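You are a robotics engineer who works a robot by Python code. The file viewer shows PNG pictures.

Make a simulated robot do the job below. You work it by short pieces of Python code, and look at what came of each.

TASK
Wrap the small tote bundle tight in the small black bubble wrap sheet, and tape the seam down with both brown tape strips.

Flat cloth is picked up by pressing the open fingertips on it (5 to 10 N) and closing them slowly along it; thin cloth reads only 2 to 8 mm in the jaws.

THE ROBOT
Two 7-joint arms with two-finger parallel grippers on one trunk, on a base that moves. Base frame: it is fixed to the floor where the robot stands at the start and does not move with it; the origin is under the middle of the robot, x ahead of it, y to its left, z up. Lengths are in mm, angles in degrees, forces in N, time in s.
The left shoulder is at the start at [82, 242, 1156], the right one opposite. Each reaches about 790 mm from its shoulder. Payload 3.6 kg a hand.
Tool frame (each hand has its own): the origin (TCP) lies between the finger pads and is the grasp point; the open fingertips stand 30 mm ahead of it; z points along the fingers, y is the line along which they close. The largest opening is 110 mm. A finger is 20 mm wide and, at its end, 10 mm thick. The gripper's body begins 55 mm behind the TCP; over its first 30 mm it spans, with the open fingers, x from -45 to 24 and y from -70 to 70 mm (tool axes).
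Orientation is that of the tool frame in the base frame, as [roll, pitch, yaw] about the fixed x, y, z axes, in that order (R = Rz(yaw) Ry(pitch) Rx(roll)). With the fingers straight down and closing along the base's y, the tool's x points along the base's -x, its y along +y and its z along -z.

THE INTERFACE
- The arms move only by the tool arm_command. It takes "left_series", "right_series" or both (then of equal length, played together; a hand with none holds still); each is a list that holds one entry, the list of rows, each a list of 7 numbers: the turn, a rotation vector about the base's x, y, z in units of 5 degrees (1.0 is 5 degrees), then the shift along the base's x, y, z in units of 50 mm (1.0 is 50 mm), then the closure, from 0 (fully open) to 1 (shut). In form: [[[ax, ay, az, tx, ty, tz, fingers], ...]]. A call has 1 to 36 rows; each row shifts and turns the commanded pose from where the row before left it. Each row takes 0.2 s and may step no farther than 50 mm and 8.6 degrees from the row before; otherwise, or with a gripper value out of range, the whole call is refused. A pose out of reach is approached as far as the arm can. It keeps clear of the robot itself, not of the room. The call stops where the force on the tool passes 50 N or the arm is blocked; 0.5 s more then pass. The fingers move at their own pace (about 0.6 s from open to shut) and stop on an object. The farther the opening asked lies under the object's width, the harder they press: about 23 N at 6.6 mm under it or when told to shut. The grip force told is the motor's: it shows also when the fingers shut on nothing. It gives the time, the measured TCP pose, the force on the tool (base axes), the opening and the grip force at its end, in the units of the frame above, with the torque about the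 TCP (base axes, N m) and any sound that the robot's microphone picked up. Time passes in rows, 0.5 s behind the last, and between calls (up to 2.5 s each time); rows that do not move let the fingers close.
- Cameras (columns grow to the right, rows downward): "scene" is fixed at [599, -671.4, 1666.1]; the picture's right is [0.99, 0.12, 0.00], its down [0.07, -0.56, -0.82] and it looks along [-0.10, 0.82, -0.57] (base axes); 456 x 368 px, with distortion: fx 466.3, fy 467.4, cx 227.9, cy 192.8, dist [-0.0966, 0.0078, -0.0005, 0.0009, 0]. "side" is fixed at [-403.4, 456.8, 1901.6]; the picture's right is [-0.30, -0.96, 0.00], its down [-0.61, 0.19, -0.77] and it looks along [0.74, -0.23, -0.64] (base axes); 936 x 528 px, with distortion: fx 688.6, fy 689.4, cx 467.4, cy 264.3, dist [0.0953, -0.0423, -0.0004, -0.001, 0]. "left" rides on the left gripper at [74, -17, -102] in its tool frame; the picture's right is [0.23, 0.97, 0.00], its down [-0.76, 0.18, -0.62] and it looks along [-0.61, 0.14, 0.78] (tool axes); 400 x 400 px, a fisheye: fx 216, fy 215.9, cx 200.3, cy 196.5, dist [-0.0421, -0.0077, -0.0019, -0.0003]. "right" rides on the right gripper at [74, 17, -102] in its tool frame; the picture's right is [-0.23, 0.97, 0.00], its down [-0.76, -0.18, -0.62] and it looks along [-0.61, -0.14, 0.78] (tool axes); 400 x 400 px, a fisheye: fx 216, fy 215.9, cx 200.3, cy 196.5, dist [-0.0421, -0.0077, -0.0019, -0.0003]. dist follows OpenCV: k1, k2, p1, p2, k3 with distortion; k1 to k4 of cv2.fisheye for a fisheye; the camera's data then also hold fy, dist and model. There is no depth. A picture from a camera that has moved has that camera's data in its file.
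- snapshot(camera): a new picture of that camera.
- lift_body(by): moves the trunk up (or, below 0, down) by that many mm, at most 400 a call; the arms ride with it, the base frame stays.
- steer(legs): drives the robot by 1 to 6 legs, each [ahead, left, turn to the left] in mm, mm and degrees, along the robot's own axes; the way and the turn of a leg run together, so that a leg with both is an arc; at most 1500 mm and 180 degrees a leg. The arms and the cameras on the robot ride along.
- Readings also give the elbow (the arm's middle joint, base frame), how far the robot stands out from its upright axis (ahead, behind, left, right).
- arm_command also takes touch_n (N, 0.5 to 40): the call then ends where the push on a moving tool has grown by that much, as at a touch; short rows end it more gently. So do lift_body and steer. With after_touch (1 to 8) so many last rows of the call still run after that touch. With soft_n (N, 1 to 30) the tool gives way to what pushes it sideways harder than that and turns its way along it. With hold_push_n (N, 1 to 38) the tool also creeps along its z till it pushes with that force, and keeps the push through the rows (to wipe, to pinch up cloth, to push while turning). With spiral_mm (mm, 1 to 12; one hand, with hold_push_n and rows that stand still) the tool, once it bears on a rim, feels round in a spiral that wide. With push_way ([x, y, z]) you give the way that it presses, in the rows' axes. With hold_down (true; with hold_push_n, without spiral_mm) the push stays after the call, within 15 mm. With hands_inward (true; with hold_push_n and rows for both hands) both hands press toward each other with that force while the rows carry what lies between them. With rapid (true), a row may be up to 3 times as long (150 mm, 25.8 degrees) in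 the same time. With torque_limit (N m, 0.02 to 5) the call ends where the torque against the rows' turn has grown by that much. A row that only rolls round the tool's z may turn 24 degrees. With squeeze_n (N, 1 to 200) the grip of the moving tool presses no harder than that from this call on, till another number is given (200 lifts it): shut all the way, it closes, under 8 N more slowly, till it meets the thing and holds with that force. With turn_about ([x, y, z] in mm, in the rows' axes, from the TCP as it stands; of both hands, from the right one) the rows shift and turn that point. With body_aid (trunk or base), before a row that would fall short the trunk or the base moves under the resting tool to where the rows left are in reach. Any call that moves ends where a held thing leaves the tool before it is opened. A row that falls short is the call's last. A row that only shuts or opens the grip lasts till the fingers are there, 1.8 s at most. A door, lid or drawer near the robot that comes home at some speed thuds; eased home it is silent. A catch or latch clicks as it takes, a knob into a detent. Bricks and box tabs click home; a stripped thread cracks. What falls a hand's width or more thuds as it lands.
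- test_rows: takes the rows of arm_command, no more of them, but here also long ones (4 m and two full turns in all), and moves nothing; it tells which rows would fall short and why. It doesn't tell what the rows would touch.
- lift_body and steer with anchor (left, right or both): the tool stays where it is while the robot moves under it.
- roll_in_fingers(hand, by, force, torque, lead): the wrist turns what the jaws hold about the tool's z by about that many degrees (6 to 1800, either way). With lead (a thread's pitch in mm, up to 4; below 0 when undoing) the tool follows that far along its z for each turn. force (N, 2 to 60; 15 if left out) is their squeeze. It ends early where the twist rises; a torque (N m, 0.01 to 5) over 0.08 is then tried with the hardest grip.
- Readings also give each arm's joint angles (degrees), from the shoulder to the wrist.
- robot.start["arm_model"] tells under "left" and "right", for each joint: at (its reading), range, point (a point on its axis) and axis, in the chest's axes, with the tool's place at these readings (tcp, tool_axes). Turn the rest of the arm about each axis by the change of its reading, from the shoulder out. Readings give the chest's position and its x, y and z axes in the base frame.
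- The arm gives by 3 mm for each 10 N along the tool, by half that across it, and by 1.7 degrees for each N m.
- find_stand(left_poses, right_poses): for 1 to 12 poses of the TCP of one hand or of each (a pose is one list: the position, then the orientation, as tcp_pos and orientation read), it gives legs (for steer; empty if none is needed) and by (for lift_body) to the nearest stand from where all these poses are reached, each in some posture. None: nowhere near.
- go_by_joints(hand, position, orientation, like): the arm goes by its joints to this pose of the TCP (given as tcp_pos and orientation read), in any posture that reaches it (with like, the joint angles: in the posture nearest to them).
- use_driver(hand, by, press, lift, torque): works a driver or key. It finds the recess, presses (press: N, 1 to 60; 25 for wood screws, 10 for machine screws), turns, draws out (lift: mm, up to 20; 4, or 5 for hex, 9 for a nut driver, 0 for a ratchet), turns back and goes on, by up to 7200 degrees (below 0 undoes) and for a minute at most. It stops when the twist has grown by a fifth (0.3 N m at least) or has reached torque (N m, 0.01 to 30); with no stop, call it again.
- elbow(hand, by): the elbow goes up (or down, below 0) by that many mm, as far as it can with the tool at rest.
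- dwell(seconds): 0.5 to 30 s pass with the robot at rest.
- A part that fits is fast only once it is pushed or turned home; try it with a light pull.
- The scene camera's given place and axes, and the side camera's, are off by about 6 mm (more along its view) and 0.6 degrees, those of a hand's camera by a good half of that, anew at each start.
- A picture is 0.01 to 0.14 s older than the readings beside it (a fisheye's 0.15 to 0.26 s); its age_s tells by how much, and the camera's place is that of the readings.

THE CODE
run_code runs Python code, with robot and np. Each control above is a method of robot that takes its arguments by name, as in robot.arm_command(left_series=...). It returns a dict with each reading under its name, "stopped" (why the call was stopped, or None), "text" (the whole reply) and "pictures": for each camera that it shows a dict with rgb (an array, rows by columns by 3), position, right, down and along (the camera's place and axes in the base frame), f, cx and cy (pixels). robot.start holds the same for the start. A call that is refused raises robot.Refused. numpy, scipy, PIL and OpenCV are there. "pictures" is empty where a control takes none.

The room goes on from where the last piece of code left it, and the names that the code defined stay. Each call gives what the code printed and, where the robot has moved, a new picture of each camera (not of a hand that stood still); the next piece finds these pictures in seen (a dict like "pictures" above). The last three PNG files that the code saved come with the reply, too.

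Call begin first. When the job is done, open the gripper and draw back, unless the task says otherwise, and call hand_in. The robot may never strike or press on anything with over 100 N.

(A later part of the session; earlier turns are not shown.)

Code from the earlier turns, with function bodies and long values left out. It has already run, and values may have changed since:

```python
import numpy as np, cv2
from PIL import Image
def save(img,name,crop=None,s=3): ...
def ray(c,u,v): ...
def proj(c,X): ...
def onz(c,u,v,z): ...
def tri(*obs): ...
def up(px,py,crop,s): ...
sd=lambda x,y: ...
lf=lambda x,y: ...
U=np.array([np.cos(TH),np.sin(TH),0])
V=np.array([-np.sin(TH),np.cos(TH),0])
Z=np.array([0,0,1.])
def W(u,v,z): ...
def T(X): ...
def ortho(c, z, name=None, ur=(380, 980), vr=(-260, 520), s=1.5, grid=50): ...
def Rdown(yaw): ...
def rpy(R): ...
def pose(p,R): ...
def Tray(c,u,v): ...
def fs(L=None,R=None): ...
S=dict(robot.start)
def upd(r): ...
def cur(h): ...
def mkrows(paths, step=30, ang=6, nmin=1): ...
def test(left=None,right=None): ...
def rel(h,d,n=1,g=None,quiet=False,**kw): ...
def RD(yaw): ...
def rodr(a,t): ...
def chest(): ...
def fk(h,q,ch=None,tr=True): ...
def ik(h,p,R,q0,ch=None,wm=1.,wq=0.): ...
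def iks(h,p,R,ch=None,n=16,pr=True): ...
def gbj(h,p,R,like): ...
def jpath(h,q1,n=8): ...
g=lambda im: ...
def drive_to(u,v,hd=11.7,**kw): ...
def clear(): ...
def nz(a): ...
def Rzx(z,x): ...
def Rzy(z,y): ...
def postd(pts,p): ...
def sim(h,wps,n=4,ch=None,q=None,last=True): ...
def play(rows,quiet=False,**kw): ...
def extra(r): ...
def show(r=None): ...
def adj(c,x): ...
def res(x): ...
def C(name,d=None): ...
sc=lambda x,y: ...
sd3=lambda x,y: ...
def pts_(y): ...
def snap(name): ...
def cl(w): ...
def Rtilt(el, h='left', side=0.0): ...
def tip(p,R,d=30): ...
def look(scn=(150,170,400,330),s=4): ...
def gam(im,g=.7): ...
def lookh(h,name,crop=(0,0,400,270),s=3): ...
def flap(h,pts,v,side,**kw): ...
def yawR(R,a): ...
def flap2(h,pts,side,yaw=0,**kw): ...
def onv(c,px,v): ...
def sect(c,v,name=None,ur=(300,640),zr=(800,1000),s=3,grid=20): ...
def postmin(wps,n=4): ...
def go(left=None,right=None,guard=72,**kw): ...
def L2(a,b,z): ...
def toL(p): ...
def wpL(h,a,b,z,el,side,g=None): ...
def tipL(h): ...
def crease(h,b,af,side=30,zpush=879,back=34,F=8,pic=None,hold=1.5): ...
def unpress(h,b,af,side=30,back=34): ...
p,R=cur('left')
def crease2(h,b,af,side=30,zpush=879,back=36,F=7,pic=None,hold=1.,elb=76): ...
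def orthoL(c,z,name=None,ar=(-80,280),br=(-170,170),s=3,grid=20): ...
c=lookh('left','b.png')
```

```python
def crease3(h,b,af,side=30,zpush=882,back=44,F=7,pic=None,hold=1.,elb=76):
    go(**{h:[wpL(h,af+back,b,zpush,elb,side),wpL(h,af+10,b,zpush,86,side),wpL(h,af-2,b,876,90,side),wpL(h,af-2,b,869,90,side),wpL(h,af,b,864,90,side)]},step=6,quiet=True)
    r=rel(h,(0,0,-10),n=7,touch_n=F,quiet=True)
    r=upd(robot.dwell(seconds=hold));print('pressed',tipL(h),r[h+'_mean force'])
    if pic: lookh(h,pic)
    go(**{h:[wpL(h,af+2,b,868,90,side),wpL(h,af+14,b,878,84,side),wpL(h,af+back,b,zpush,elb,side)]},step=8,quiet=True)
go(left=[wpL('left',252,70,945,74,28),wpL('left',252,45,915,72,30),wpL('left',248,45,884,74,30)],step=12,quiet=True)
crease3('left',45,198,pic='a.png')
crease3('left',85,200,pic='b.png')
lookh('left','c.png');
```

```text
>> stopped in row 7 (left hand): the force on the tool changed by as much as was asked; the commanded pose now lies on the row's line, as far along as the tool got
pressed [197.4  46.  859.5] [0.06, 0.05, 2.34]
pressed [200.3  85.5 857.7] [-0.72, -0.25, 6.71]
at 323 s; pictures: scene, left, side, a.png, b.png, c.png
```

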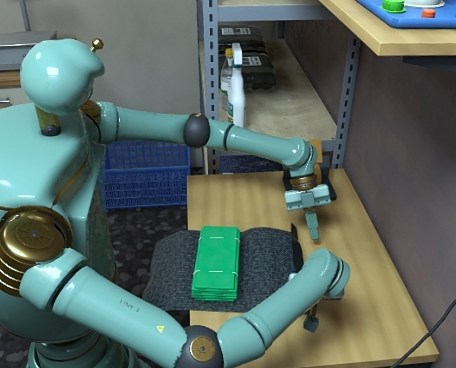

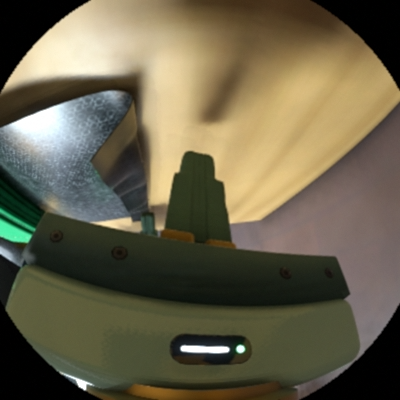

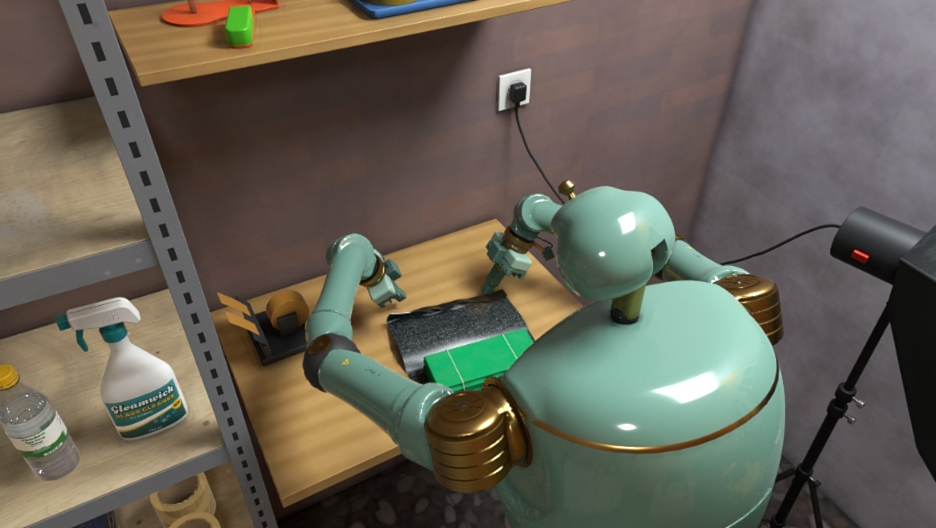

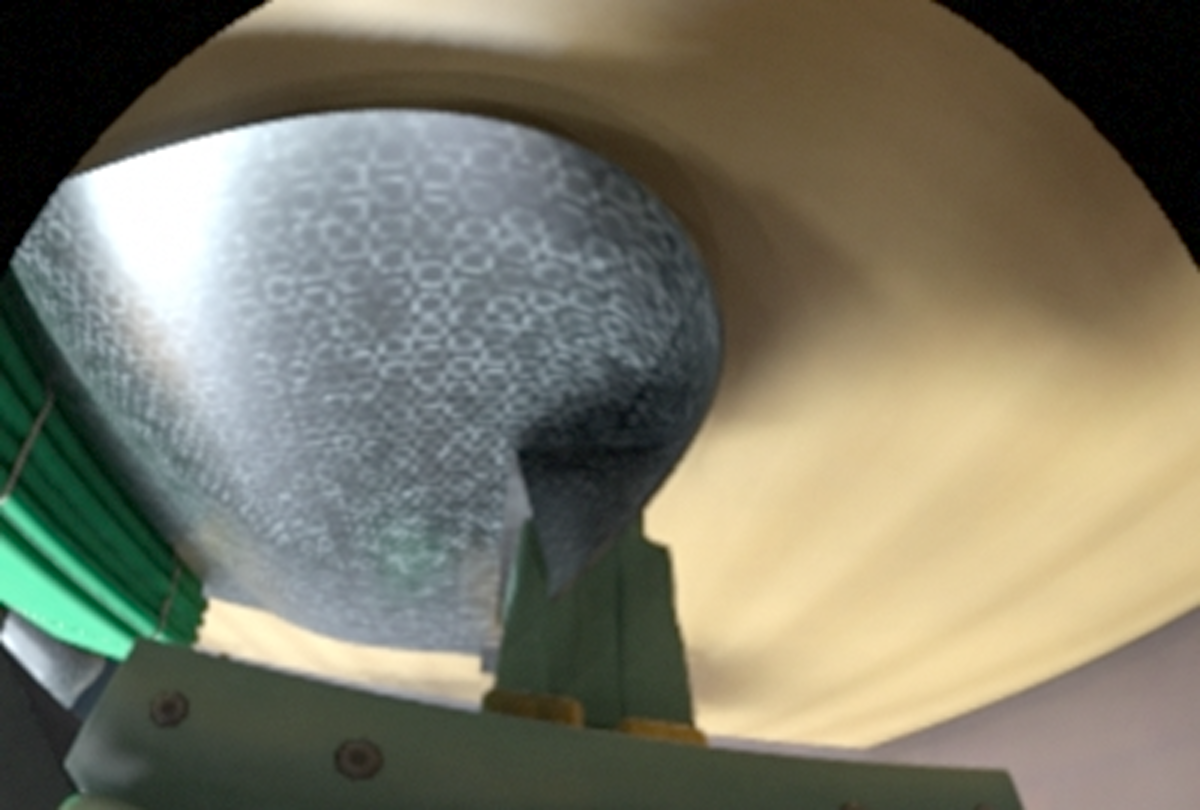

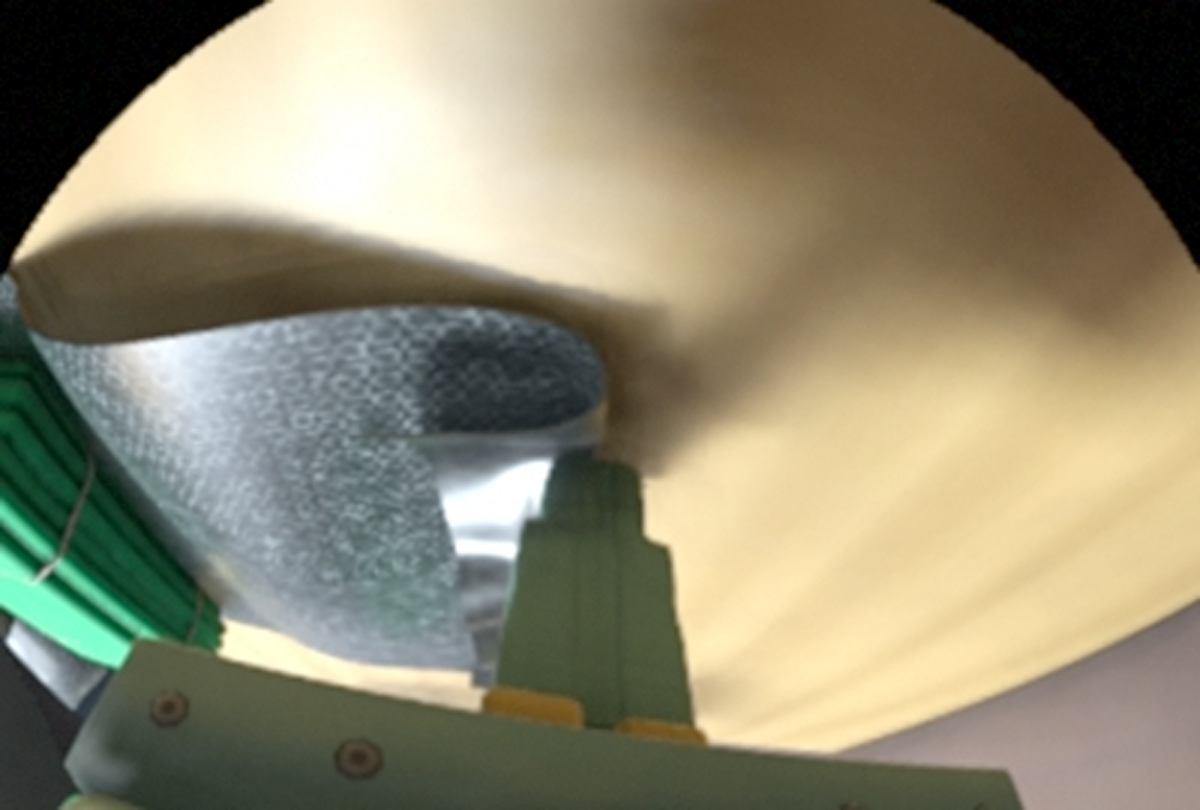

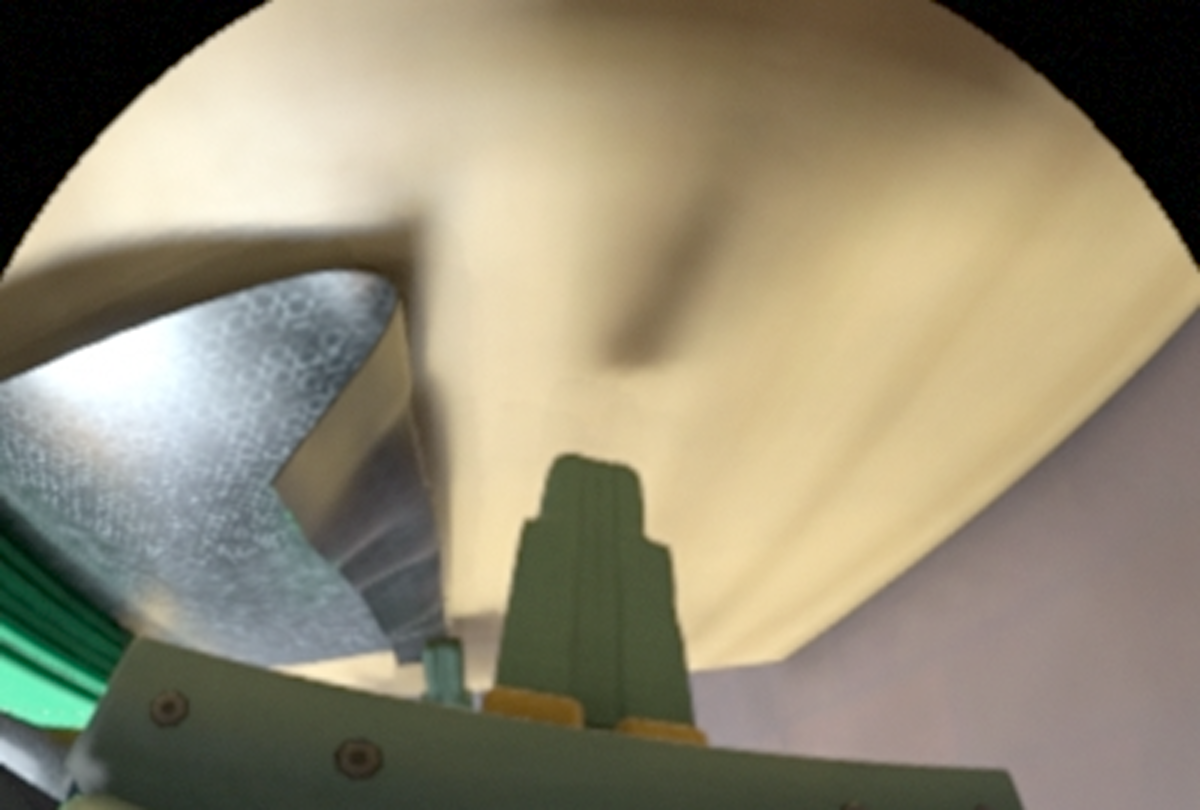

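```python
go(right=[wpL('right',208,-100,868,90,30),wpL('right',235,-110,900,86,30),wpL('right',170,-190,925,90,45,0)],left=[(None,None),wpL('left',240,130,920,80,30),wpL('left',170,190,925,90,45,0)],step=12);clear()
def sectL(c,b,name=None,ar=(-140,280),zr=(820,960),s=3,grid=20):
    a=np.arange(ar[0],ar[1],1/s);zs=np.arange(zr[1],zr[0],-1/s);aa,zz=np.meshgrid(a,zs)
    u,v,_=L2(aa,b+0*aa,0);X=u.reshape(-1,1)*U+v.reshape(-1,1)*V+zz.reshape(-1,1)*Z
    p=proj(c,X).astype(np.float32).reshape(*aa.shape,2)
    im=gam(cv2.remap(np.ascontiguousarray(c['rgb']),p[...,0],p[...,1],cv2.INTER_CUBIC),.6);ov=im.copy()
    for k in range(int(np.ceil(ar[0]/grid))*grid,int(ar[1]),grid):
        x=int(round((k-ar[0])*s));cv2.line(ov,(x,0),(x,im.shape[0]),(255,255,255),1)
        for I in(im,ov): cv2.putText(I,str(k),(x+2,12),0,.42,(255,255,0),1)
    for z in range(int(np.ceil(zr[0]/grid))*grid,int(zr[1]),grid):
        y=int(round((zr[1]-z)*s));cv2.line(ov,(0,y),(im.shape[1],y),(255,255,255),1)
        for I in(im,ov): cv2.putText(I,str(z),(2,y-2),0,.42,(255,255,0),1)
    im=cv2.addWeighted(im,.82,ov,.18,0)
    if name: Image.fromarray(im).save(name)
    return im
cl_,cr_=snap('left'),snap('right')
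Image.fromarray(np.concatenate([sectL(cl_,142),sectL(cr_,-136)],0)).save('a.png')
orthoL(snap('side'),855,'c.png');orthoL(snap('scene'),855,'b.png');
```

```text
L [688.7 241.4 943.5] z [-0.07 -0.7  -0.71] y [ 1.  -0.1  0. ] F [-0.5  0.   0.2] w 110.2 gf 0.0 elb [ 421.  434. 1082.] q [  78   38  -64   59  144 -100  -49]
R [ 646.6 -176.7  945.1] z [ 0.08  0.7  -0.71] y [-0.99  0.11 -0.  ] F [-0.3  0.3  0.1] w 109.9 gf 0.1 elb [ 369. -429. 1044.] q [ 64  47 -51  87 128 -86 -32]
 post dist (axis) 80.0
 right min v -430.0
at 327 s; pictures: scene, right, left, side, a.png, c.png, b.png
```

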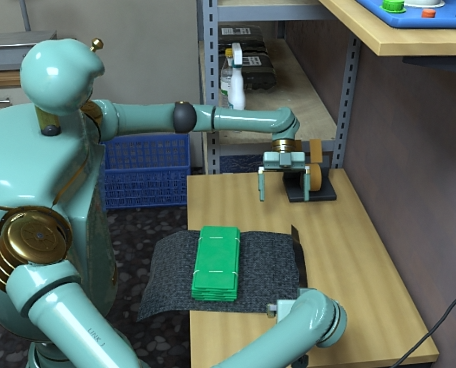

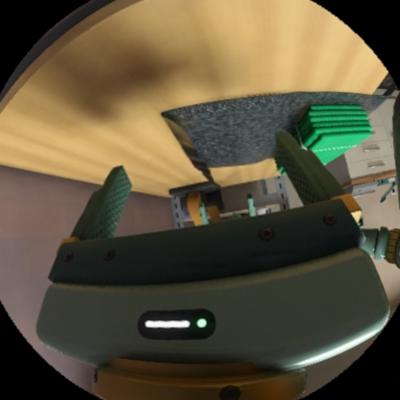

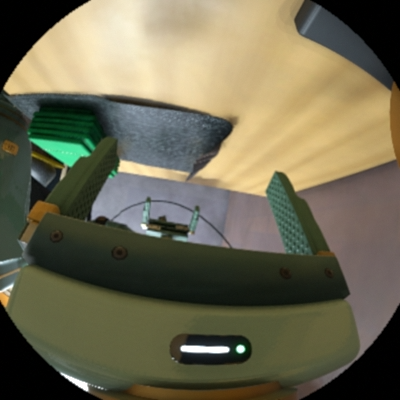

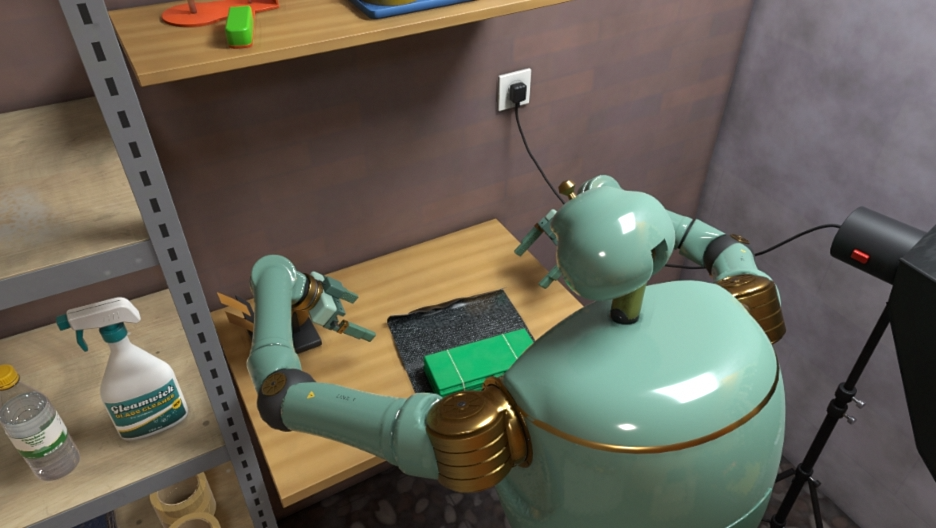

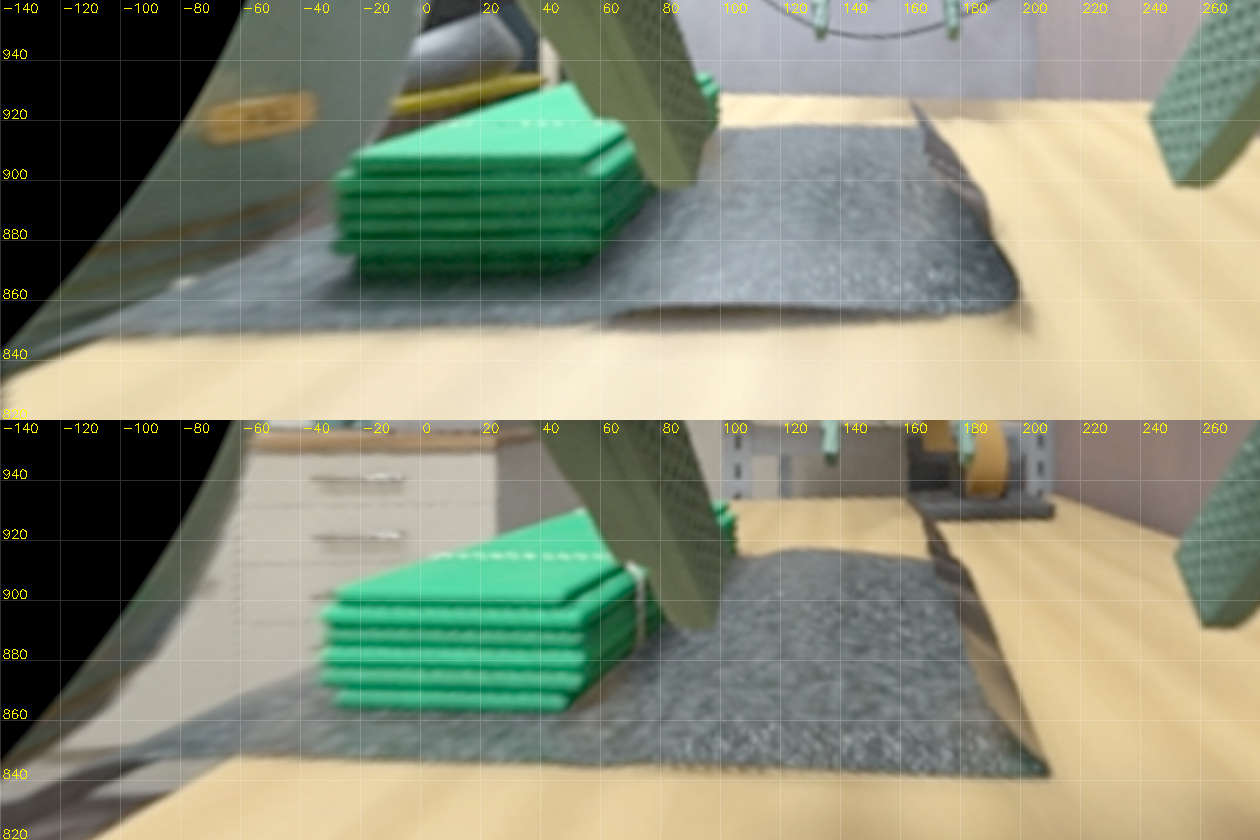

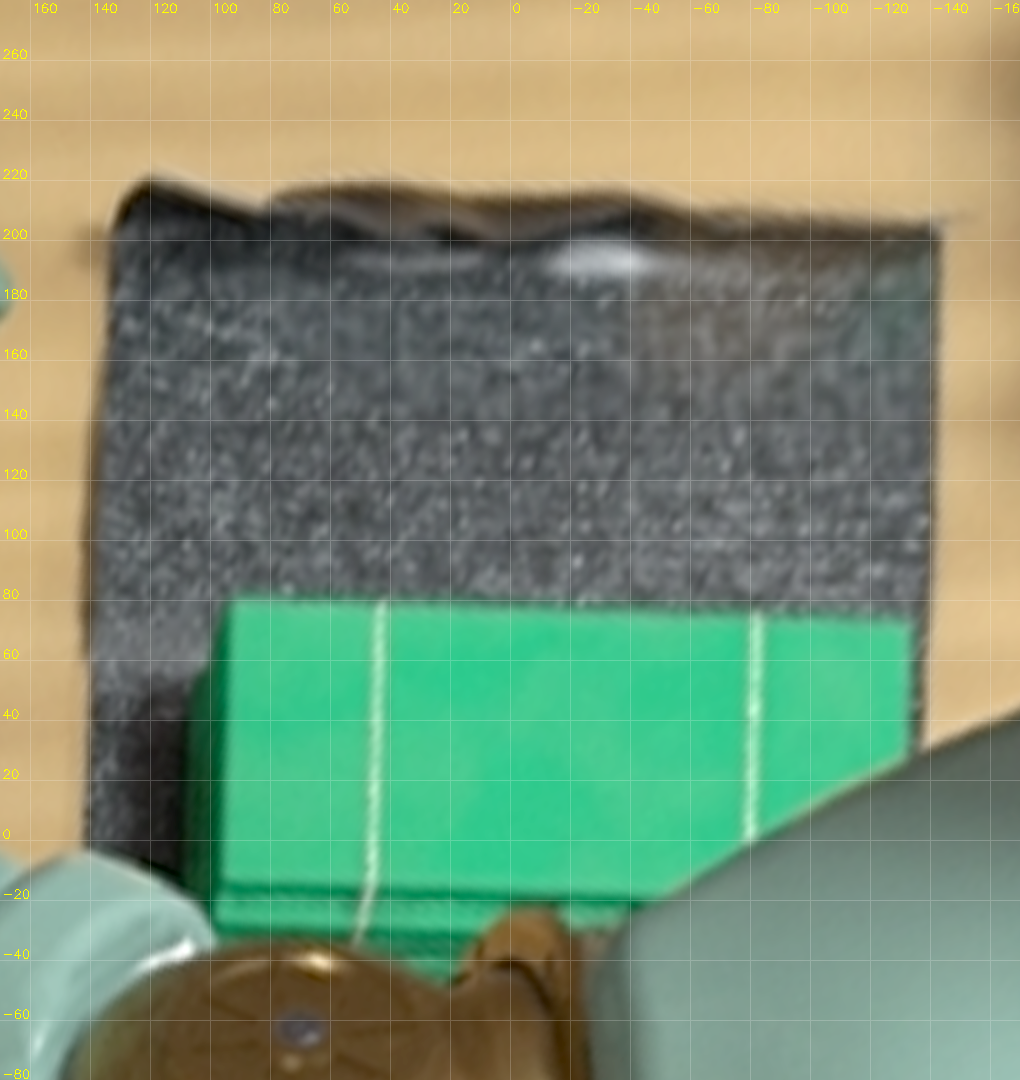

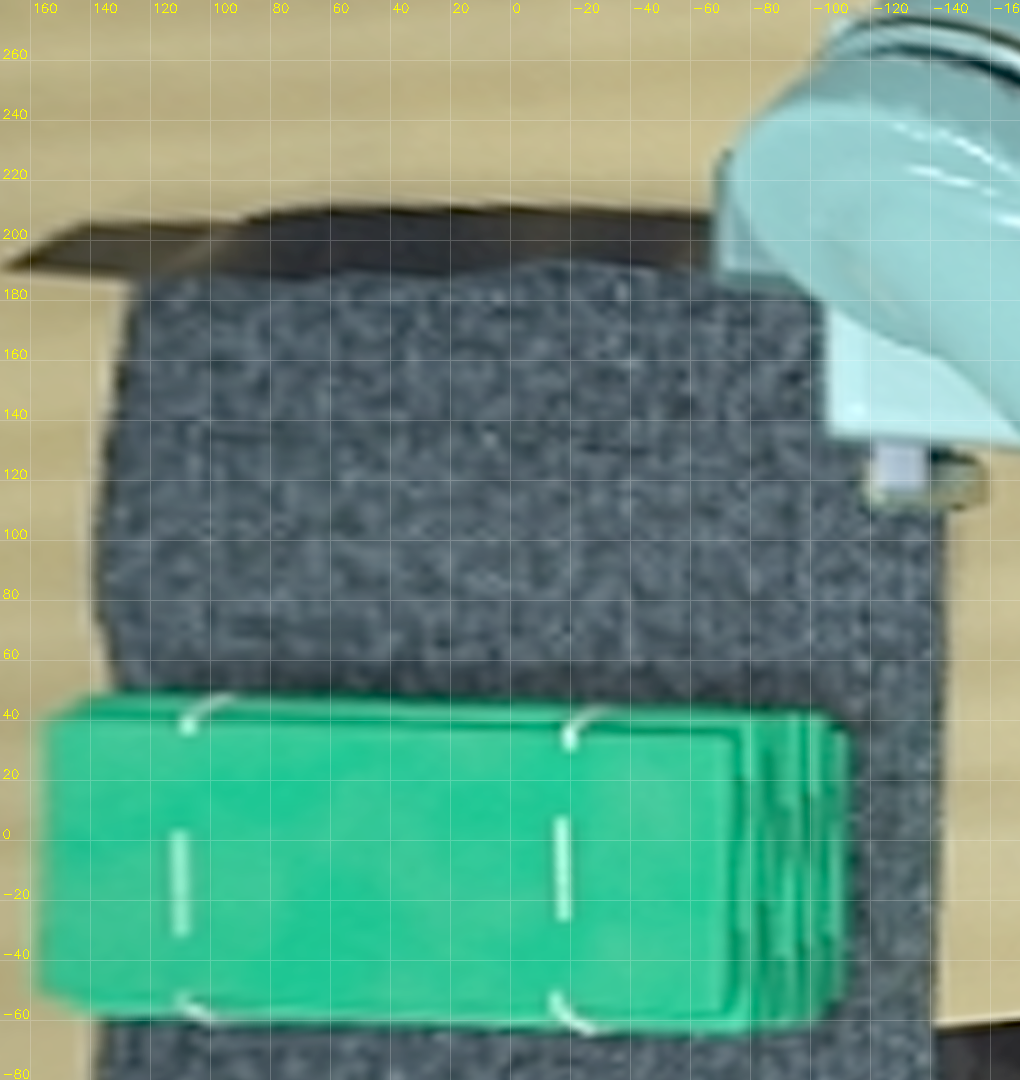

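```python
def easelip(b,ac=207,el=75,w=18,pic=None):
    e=np.radians(el)
    go(left=[wpL('left',ac-45,b,885,el,0,1.),wpL('left',ac-40,b,862,el,0),wpL('left',ac-6,b,860,el,0)],step=8,quiet=True)
    r=rel('left',(0,0,-8),n=4,touch_n=3,quiet=True)
    p,R=cur('left');y=R[:,1]*np.sign(R[:,1]@U);d=[float(x) for x in (y*w/2)/5/50]
    play({'left':[[0,0,0,*d,cl(w*(k+1)/5)] for k in range(5)]+[[0,0,0,0,0,0,cl(w)]]*3},quiet=True)
    print('opened',tipL('left'),S['left_grip_width'],T(S['left_force']))
    if pic: lookh('right',pic,(60,40,340,230),4)
    go(left=[(cur('left')[0]+W(-8,0,12),None),wpL('left',ac-45,b,890,el,0,1.)],step=8,quiet=True)
go(right=wpL('right',215,-185,915,90,50,0),quiet=True)
go(left=[wpL('left',160,120,950,85,20,1.),wpL('left',160,-20,930,75,0)],step=20,quiet=True)
lookh('right','a.png',(60,40,340,230),4)
easelip(-30,pic='b.png')
lookh('right','c.png',(60,40,340,230),4);
```

```text
opened [208.3 -29.5 858. ] 18.3 [-0.9  1.   4.2]
at 339 s; pictures: scene, right, left, side, a.png, b.png, c.png
```

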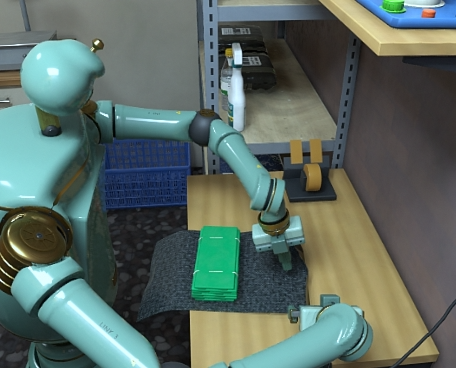

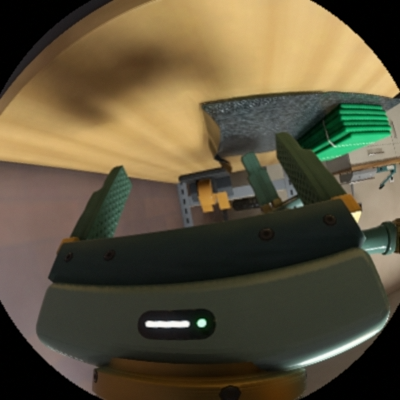

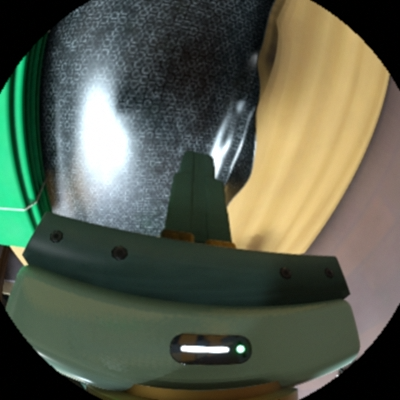

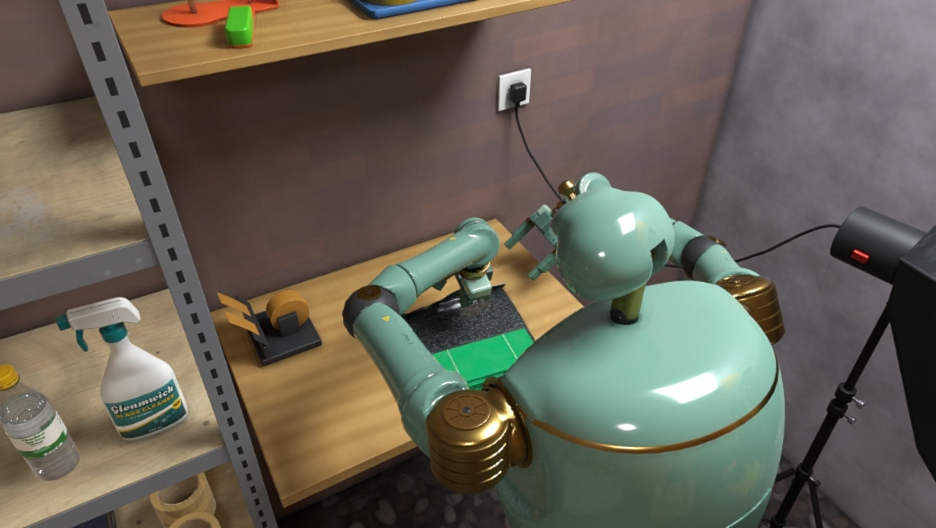

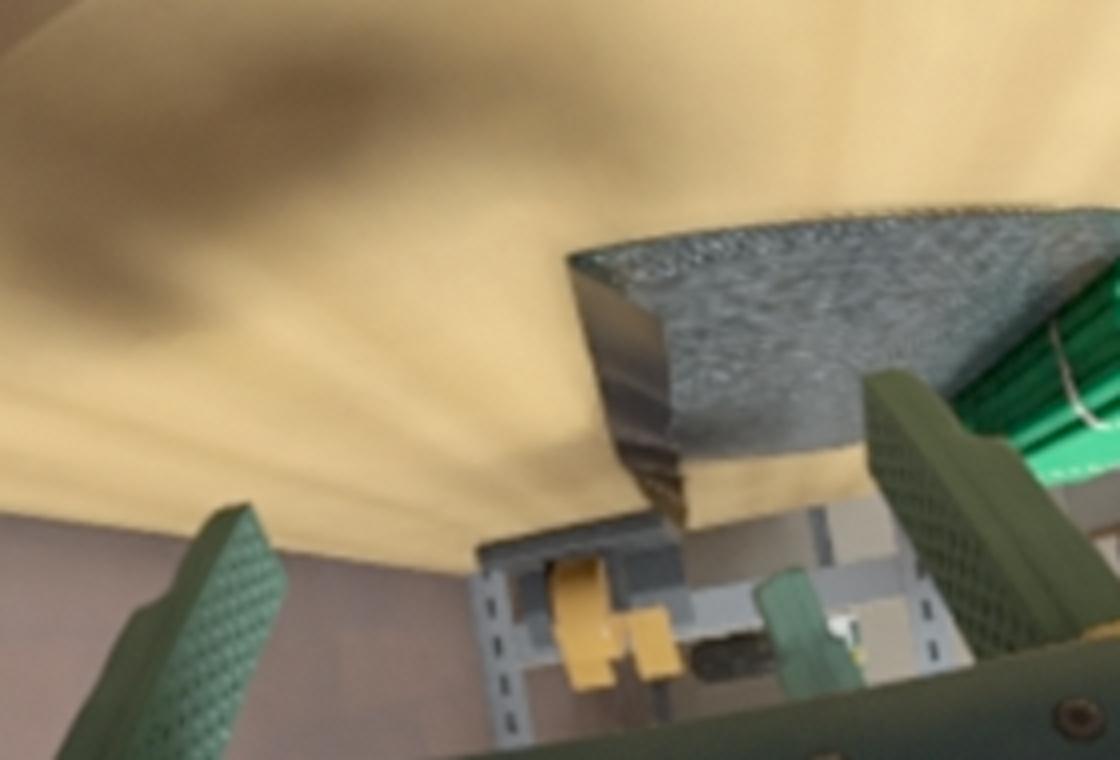

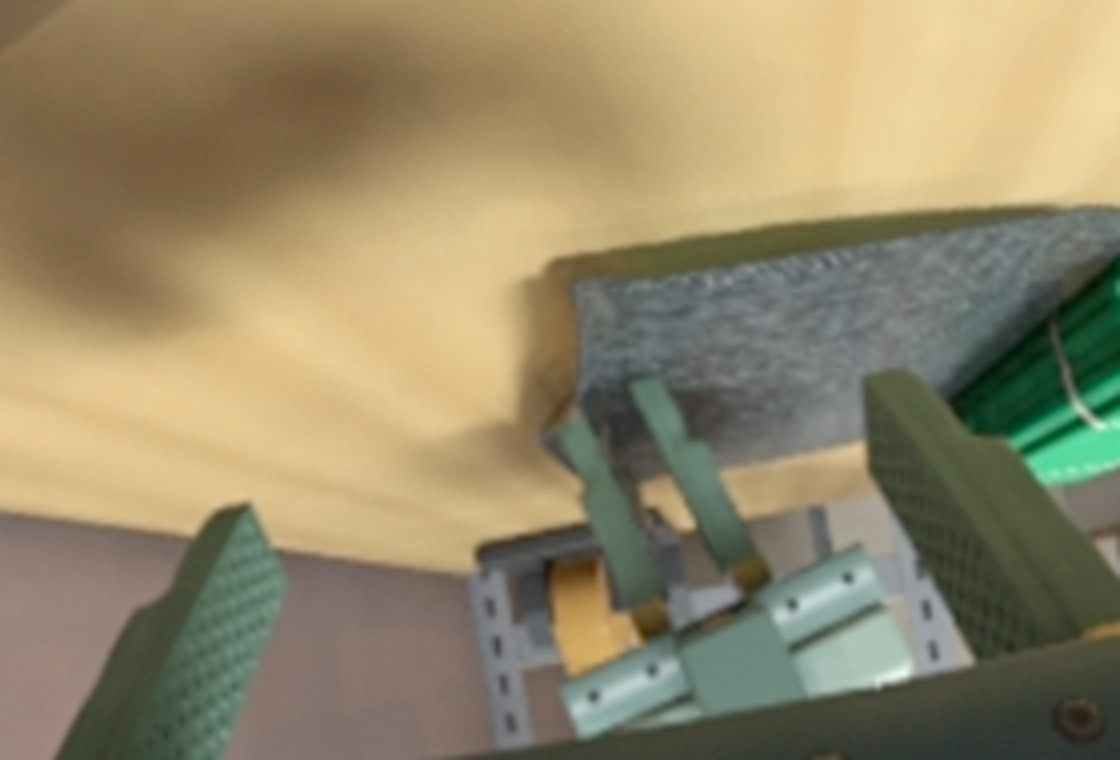

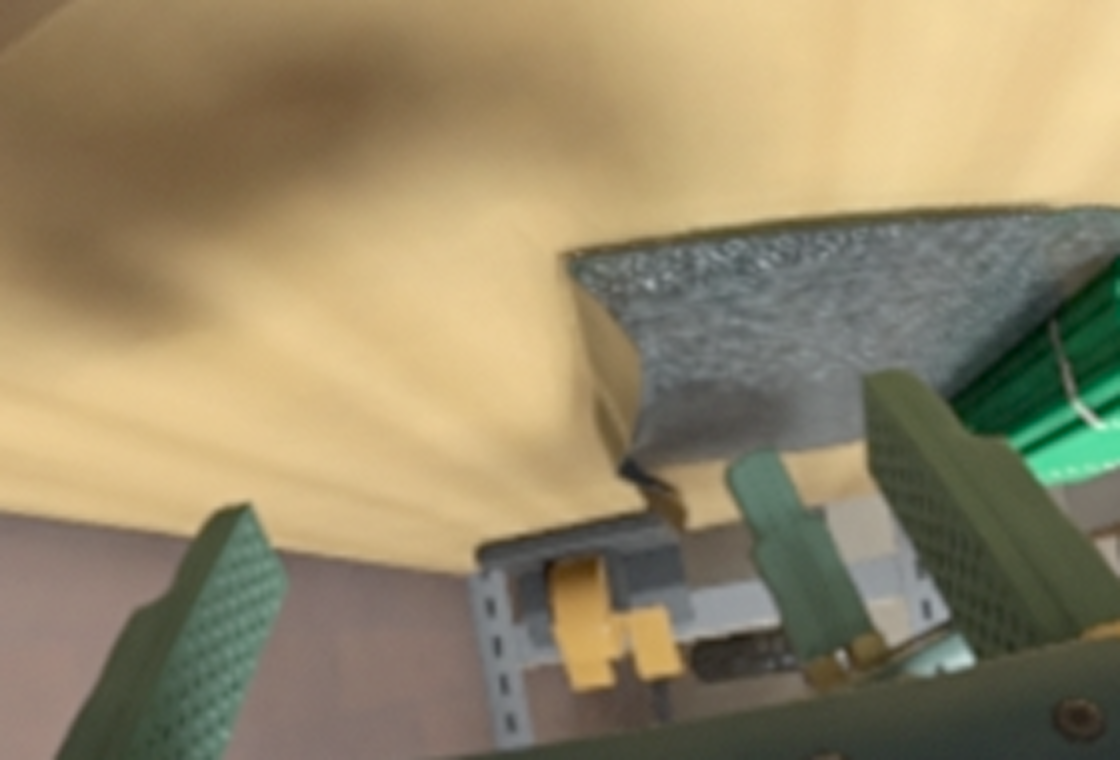

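```python
easelip(-98,ac=207);easelip(35,ac=207);easelip(98,ac=204)
go(left=[wpL('left',170,130,930,85,20),wpL('left',195,190,920,86,45,0)],step=20,quiet=True);clear()
cl_,cr_=snap('left'),snap('right')
Image.fromarray(np.concatenate([sectL(cl_,142),sectL(cr_,-138)],0)).save('a.png')
orthoL(snap('scene'),855,'b.png');
```

```text
>> stopped in row 4 (left hand): the force on the tool changed by as much as was asked; the commanded pose now lies on the row's line, as far along as the tool got
opened [210.3 -97.7 857. ] 17.6 [-0.4  0.1  2.8]
>> stopped in row 4 (left hand): the force on the tool changed by as much as was asked; the commanded pose now lies on the row's line, as far along as the tool got
opened [209.4  37.6 857.4] 17.6 [ 0.1 -0.4  0.7]
opened [206.3  97.2 857.2] 17.8 [ 0.1 -0.7  2.3]
 post dist (axis) 94.0
 right min v -397.0
at 370 s; pictures: scene, left, side, a.png, b.png
```

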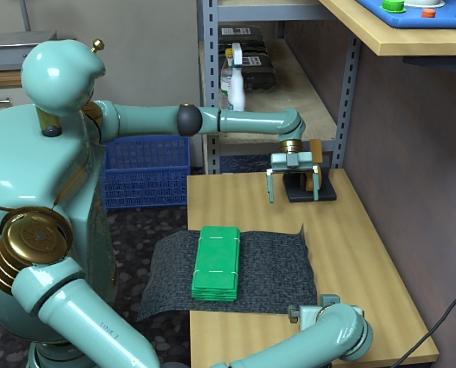

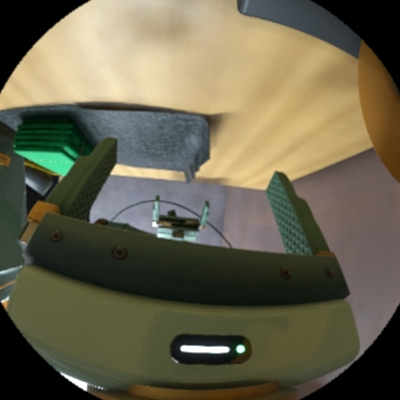

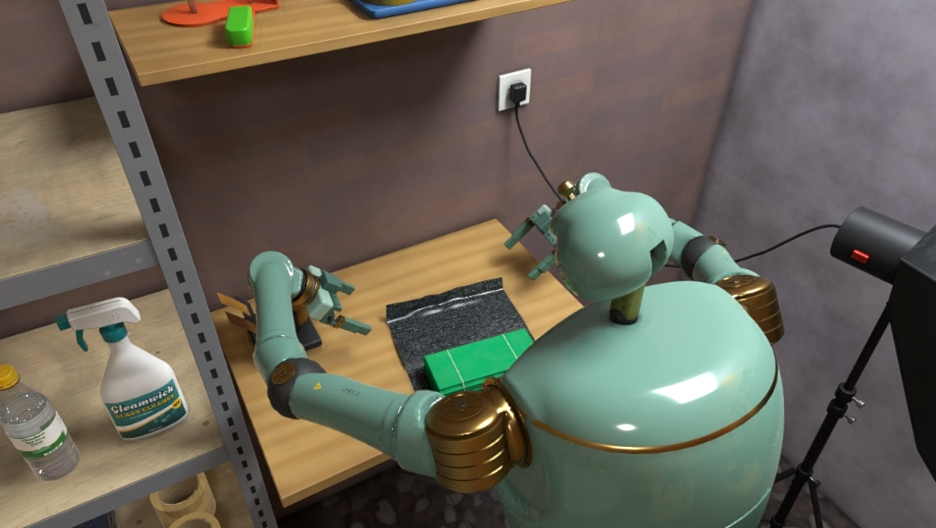

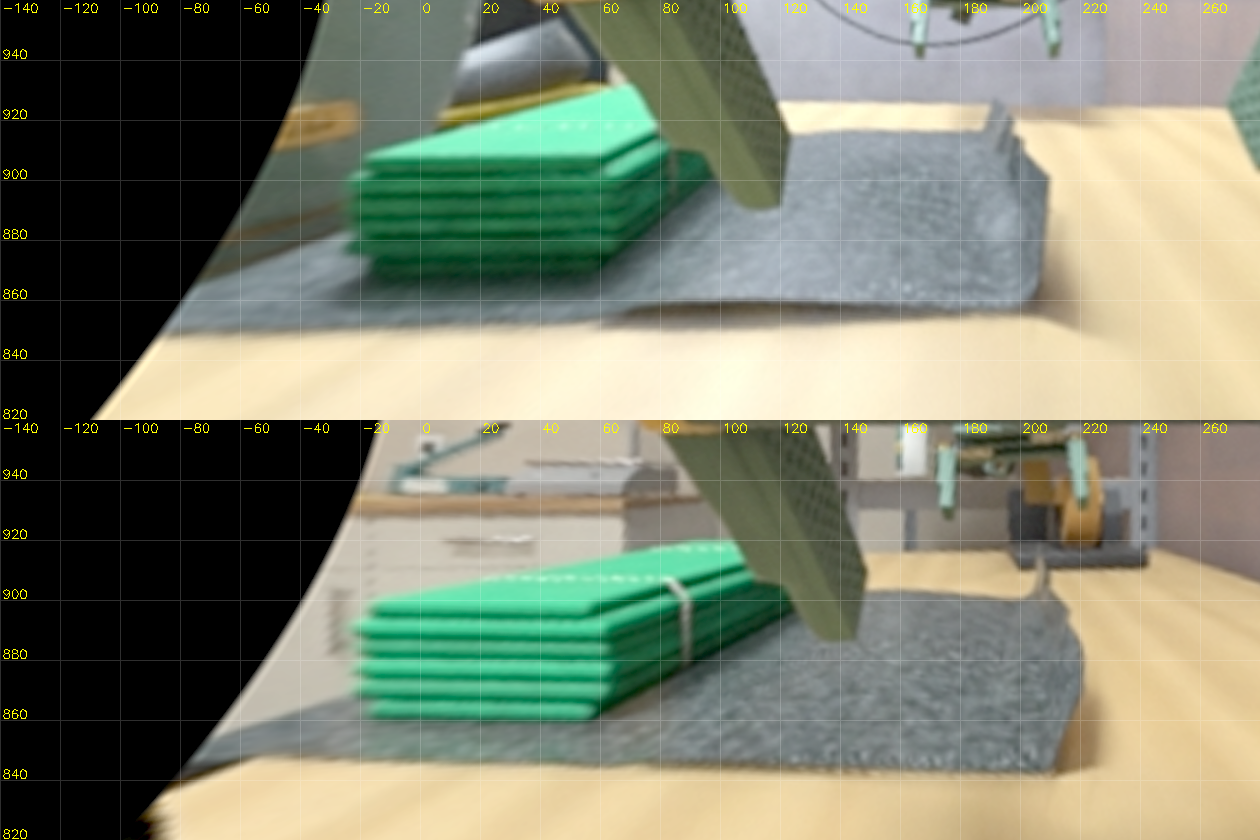

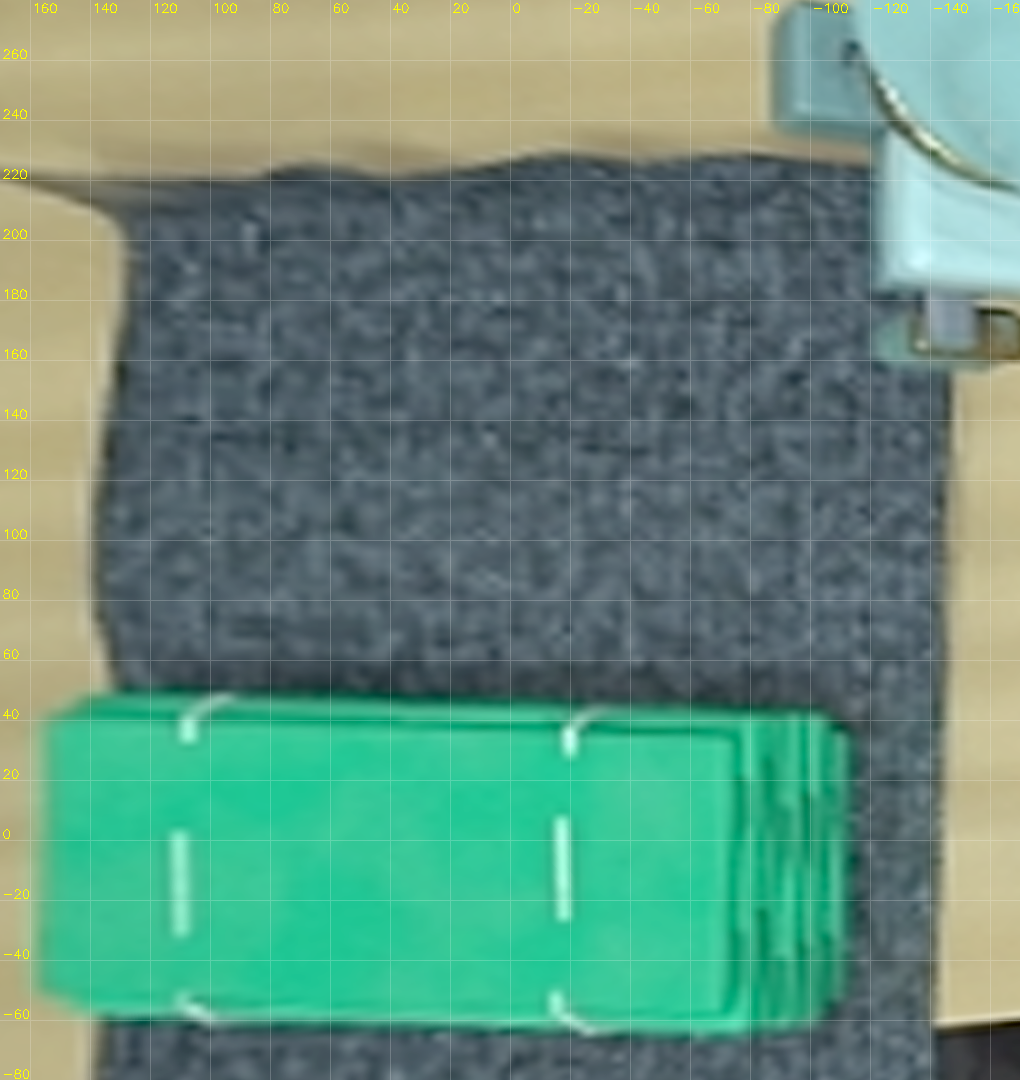

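```python
import inspect
show()
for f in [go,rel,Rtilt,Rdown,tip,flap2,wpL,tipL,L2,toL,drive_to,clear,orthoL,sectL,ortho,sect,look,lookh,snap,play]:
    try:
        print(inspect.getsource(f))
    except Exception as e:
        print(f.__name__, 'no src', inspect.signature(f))
```

```text
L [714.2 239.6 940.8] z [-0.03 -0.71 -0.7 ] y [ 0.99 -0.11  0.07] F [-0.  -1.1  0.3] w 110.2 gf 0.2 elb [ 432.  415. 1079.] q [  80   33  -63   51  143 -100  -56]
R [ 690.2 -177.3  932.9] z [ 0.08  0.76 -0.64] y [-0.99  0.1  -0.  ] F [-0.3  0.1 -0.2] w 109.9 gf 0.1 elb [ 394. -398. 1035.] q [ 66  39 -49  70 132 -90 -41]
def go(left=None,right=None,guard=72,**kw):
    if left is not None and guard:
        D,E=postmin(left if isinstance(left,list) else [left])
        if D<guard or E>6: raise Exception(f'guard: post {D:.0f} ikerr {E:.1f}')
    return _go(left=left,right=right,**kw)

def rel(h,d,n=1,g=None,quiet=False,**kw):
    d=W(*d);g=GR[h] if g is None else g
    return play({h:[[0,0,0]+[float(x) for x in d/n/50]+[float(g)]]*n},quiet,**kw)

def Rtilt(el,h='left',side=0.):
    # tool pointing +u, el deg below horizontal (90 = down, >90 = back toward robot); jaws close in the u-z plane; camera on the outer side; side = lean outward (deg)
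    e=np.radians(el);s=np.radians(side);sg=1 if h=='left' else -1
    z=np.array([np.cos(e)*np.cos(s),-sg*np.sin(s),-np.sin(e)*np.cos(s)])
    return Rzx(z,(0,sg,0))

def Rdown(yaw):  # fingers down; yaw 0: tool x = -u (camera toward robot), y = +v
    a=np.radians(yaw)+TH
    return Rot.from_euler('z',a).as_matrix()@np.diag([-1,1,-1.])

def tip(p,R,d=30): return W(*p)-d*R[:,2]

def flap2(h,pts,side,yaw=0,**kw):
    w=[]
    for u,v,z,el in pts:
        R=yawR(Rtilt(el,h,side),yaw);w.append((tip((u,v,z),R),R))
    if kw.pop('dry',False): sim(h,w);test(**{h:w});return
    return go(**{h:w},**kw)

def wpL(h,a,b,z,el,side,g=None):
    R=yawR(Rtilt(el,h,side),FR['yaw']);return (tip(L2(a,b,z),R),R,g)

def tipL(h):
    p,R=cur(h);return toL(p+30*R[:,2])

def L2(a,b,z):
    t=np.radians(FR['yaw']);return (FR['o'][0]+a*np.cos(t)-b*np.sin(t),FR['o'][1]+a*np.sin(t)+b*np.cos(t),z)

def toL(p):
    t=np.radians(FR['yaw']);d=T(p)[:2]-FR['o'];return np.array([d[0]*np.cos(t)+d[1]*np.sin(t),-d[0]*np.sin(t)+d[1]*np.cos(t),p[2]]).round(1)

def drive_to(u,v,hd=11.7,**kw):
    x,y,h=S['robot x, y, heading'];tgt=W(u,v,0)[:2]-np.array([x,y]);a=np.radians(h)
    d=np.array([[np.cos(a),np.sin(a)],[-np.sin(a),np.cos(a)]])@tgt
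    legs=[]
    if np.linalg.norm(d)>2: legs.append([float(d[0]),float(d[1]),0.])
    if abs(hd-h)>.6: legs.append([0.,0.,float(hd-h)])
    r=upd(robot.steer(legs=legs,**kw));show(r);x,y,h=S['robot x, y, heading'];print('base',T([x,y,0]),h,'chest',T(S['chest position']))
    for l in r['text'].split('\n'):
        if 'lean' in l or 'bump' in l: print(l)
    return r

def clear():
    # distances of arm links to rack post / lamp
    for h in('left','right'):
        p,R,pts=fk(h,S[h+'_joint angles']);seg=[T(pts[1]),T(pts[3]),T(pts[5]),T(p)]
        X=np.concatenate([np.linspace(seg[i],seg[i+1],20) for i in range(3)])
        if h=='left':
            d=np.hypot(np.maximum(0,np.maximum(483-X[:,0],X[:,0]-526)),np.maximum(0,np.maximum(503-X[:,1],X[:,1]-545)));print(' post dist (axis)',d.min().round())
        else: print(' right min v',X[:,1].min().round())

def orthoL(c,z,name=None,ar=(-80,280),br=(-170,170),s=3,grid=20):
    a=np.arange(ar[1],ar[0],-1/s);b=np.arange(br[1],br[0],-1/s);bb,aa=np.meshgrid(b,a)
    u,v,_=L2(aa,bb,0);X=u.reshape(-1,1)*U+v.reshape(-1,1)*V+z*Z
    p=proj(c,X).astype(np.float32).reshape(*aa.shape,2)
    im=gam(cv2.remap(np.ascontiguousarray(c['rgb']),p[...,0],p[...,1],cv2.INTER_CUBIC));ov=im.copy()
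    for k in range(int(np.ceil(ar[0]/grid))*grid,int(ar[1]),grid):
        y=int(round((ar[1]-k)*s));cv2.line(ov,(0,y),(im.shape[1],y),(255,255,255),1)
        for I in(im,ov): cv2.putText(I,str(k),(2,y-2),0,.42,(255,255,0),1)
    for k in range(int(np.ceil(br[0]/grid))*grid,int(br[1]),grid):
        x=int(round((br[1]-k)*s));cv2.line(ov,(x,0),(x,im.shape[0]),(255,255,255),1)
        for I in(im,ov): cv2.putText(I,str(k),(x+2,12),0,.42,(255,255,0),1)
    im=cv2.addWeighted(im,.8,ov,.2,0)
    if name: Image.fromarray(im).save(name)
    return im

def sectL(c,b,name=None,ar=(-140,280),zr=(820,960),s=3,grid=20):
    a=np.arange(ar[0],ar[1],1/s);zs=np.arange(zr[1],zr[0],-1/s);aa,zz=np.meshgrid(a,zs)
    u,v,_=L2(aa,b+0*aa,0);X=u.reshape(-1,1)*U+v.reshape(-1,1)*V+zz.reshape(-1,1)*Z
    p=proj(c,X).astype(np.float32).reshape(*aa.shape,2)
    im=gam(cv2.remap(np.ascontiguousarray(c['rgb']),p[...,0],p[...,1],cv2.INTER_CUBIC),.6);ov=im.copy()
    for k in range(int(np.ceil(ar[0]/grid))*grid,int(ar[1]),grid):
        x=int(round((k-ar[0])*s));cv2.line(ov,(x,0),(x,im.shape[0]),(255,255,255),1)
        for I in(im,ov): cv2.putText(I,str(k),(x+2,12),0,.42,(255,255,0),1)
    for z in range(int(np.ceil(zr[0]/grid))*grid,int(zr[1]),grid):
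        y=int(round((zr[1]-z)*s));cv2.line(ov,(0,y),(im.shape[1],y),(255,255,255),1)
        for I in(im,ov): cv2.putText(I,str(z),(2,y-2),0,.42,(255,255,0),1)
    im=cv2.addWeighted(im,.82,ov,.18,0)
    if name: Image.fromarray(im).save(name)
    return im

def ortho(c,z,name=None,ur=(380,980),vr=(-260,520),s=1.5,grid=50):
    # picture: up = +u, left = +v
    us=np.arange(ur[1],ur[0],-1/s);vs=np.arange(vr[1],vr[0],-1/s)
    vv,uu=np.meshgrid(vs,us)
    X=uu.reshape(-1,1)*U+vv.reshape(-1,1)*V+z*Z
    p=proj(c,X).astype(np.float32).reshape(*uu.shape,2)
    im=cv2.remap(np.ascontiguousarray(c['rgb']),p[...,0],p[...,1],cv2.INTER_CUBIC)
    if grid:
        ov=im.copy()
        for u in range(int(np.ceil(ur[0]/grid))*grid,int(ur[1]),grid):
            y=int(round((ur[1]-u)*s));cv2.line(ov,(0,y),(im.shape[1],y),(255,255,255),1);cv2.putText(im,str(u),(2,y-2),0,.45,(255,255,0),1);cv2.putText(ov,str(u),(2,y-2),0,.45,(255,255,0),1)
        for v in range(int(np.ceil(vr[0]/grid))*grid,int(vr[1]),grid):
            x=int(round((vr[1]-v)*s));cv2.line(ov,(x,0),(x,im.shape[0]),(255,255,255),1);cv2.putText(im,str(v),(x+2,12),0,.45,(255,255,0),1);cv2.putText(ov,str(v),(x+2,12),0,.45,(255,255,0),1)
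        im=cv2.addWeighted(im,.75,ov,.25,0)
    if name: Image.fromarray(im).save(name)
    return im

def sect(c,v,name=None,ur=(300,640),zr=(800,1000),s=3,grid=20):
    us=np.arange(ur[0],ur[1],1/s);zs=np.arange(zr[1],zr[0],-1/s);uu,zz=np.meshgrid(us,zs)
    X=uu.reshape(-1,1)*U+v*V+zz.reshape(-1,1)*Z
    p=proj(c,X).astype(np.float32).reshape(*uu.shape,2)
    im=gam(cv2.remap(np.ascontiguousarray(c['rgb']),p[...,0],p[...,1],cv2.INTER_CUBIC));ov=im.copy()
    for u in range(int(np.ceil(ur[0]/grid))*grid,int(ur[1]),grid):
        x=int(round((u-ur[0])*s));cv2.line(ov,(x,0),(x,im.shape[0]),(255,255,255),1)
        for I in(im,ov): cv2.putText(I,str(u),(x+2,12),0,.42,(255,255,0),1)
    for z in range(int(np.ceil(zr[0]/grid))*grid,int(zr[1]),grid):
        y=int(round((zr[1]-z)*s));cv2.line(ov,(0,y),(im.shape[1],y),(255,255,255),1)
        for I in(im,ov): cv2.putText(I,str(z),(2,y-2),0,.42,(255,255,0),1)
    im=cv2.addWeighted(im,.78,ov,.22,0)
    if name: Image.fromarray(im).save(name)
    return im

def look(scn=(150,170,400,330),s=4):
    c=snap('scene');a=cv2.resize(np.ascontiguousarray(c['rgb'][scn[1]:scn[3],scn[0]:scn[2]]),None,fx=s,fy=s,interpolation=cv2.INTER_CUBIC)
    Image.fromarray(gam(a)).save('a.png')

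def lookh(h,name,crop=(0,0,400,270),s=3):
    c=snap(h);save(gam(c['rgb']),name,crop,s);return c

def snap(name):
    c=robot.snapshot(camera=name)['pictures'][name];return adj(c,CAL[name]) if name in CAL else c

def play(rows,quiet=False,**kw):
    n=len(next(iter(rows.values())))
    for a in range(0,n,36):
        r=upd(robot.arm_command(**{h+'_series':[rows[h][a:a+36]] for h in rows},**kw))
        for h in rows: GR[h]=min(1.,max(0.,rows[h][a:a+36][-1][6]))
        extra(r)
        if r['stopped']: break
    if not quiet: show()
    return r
at 370 s; pictures: none, as the robot has not moved
```

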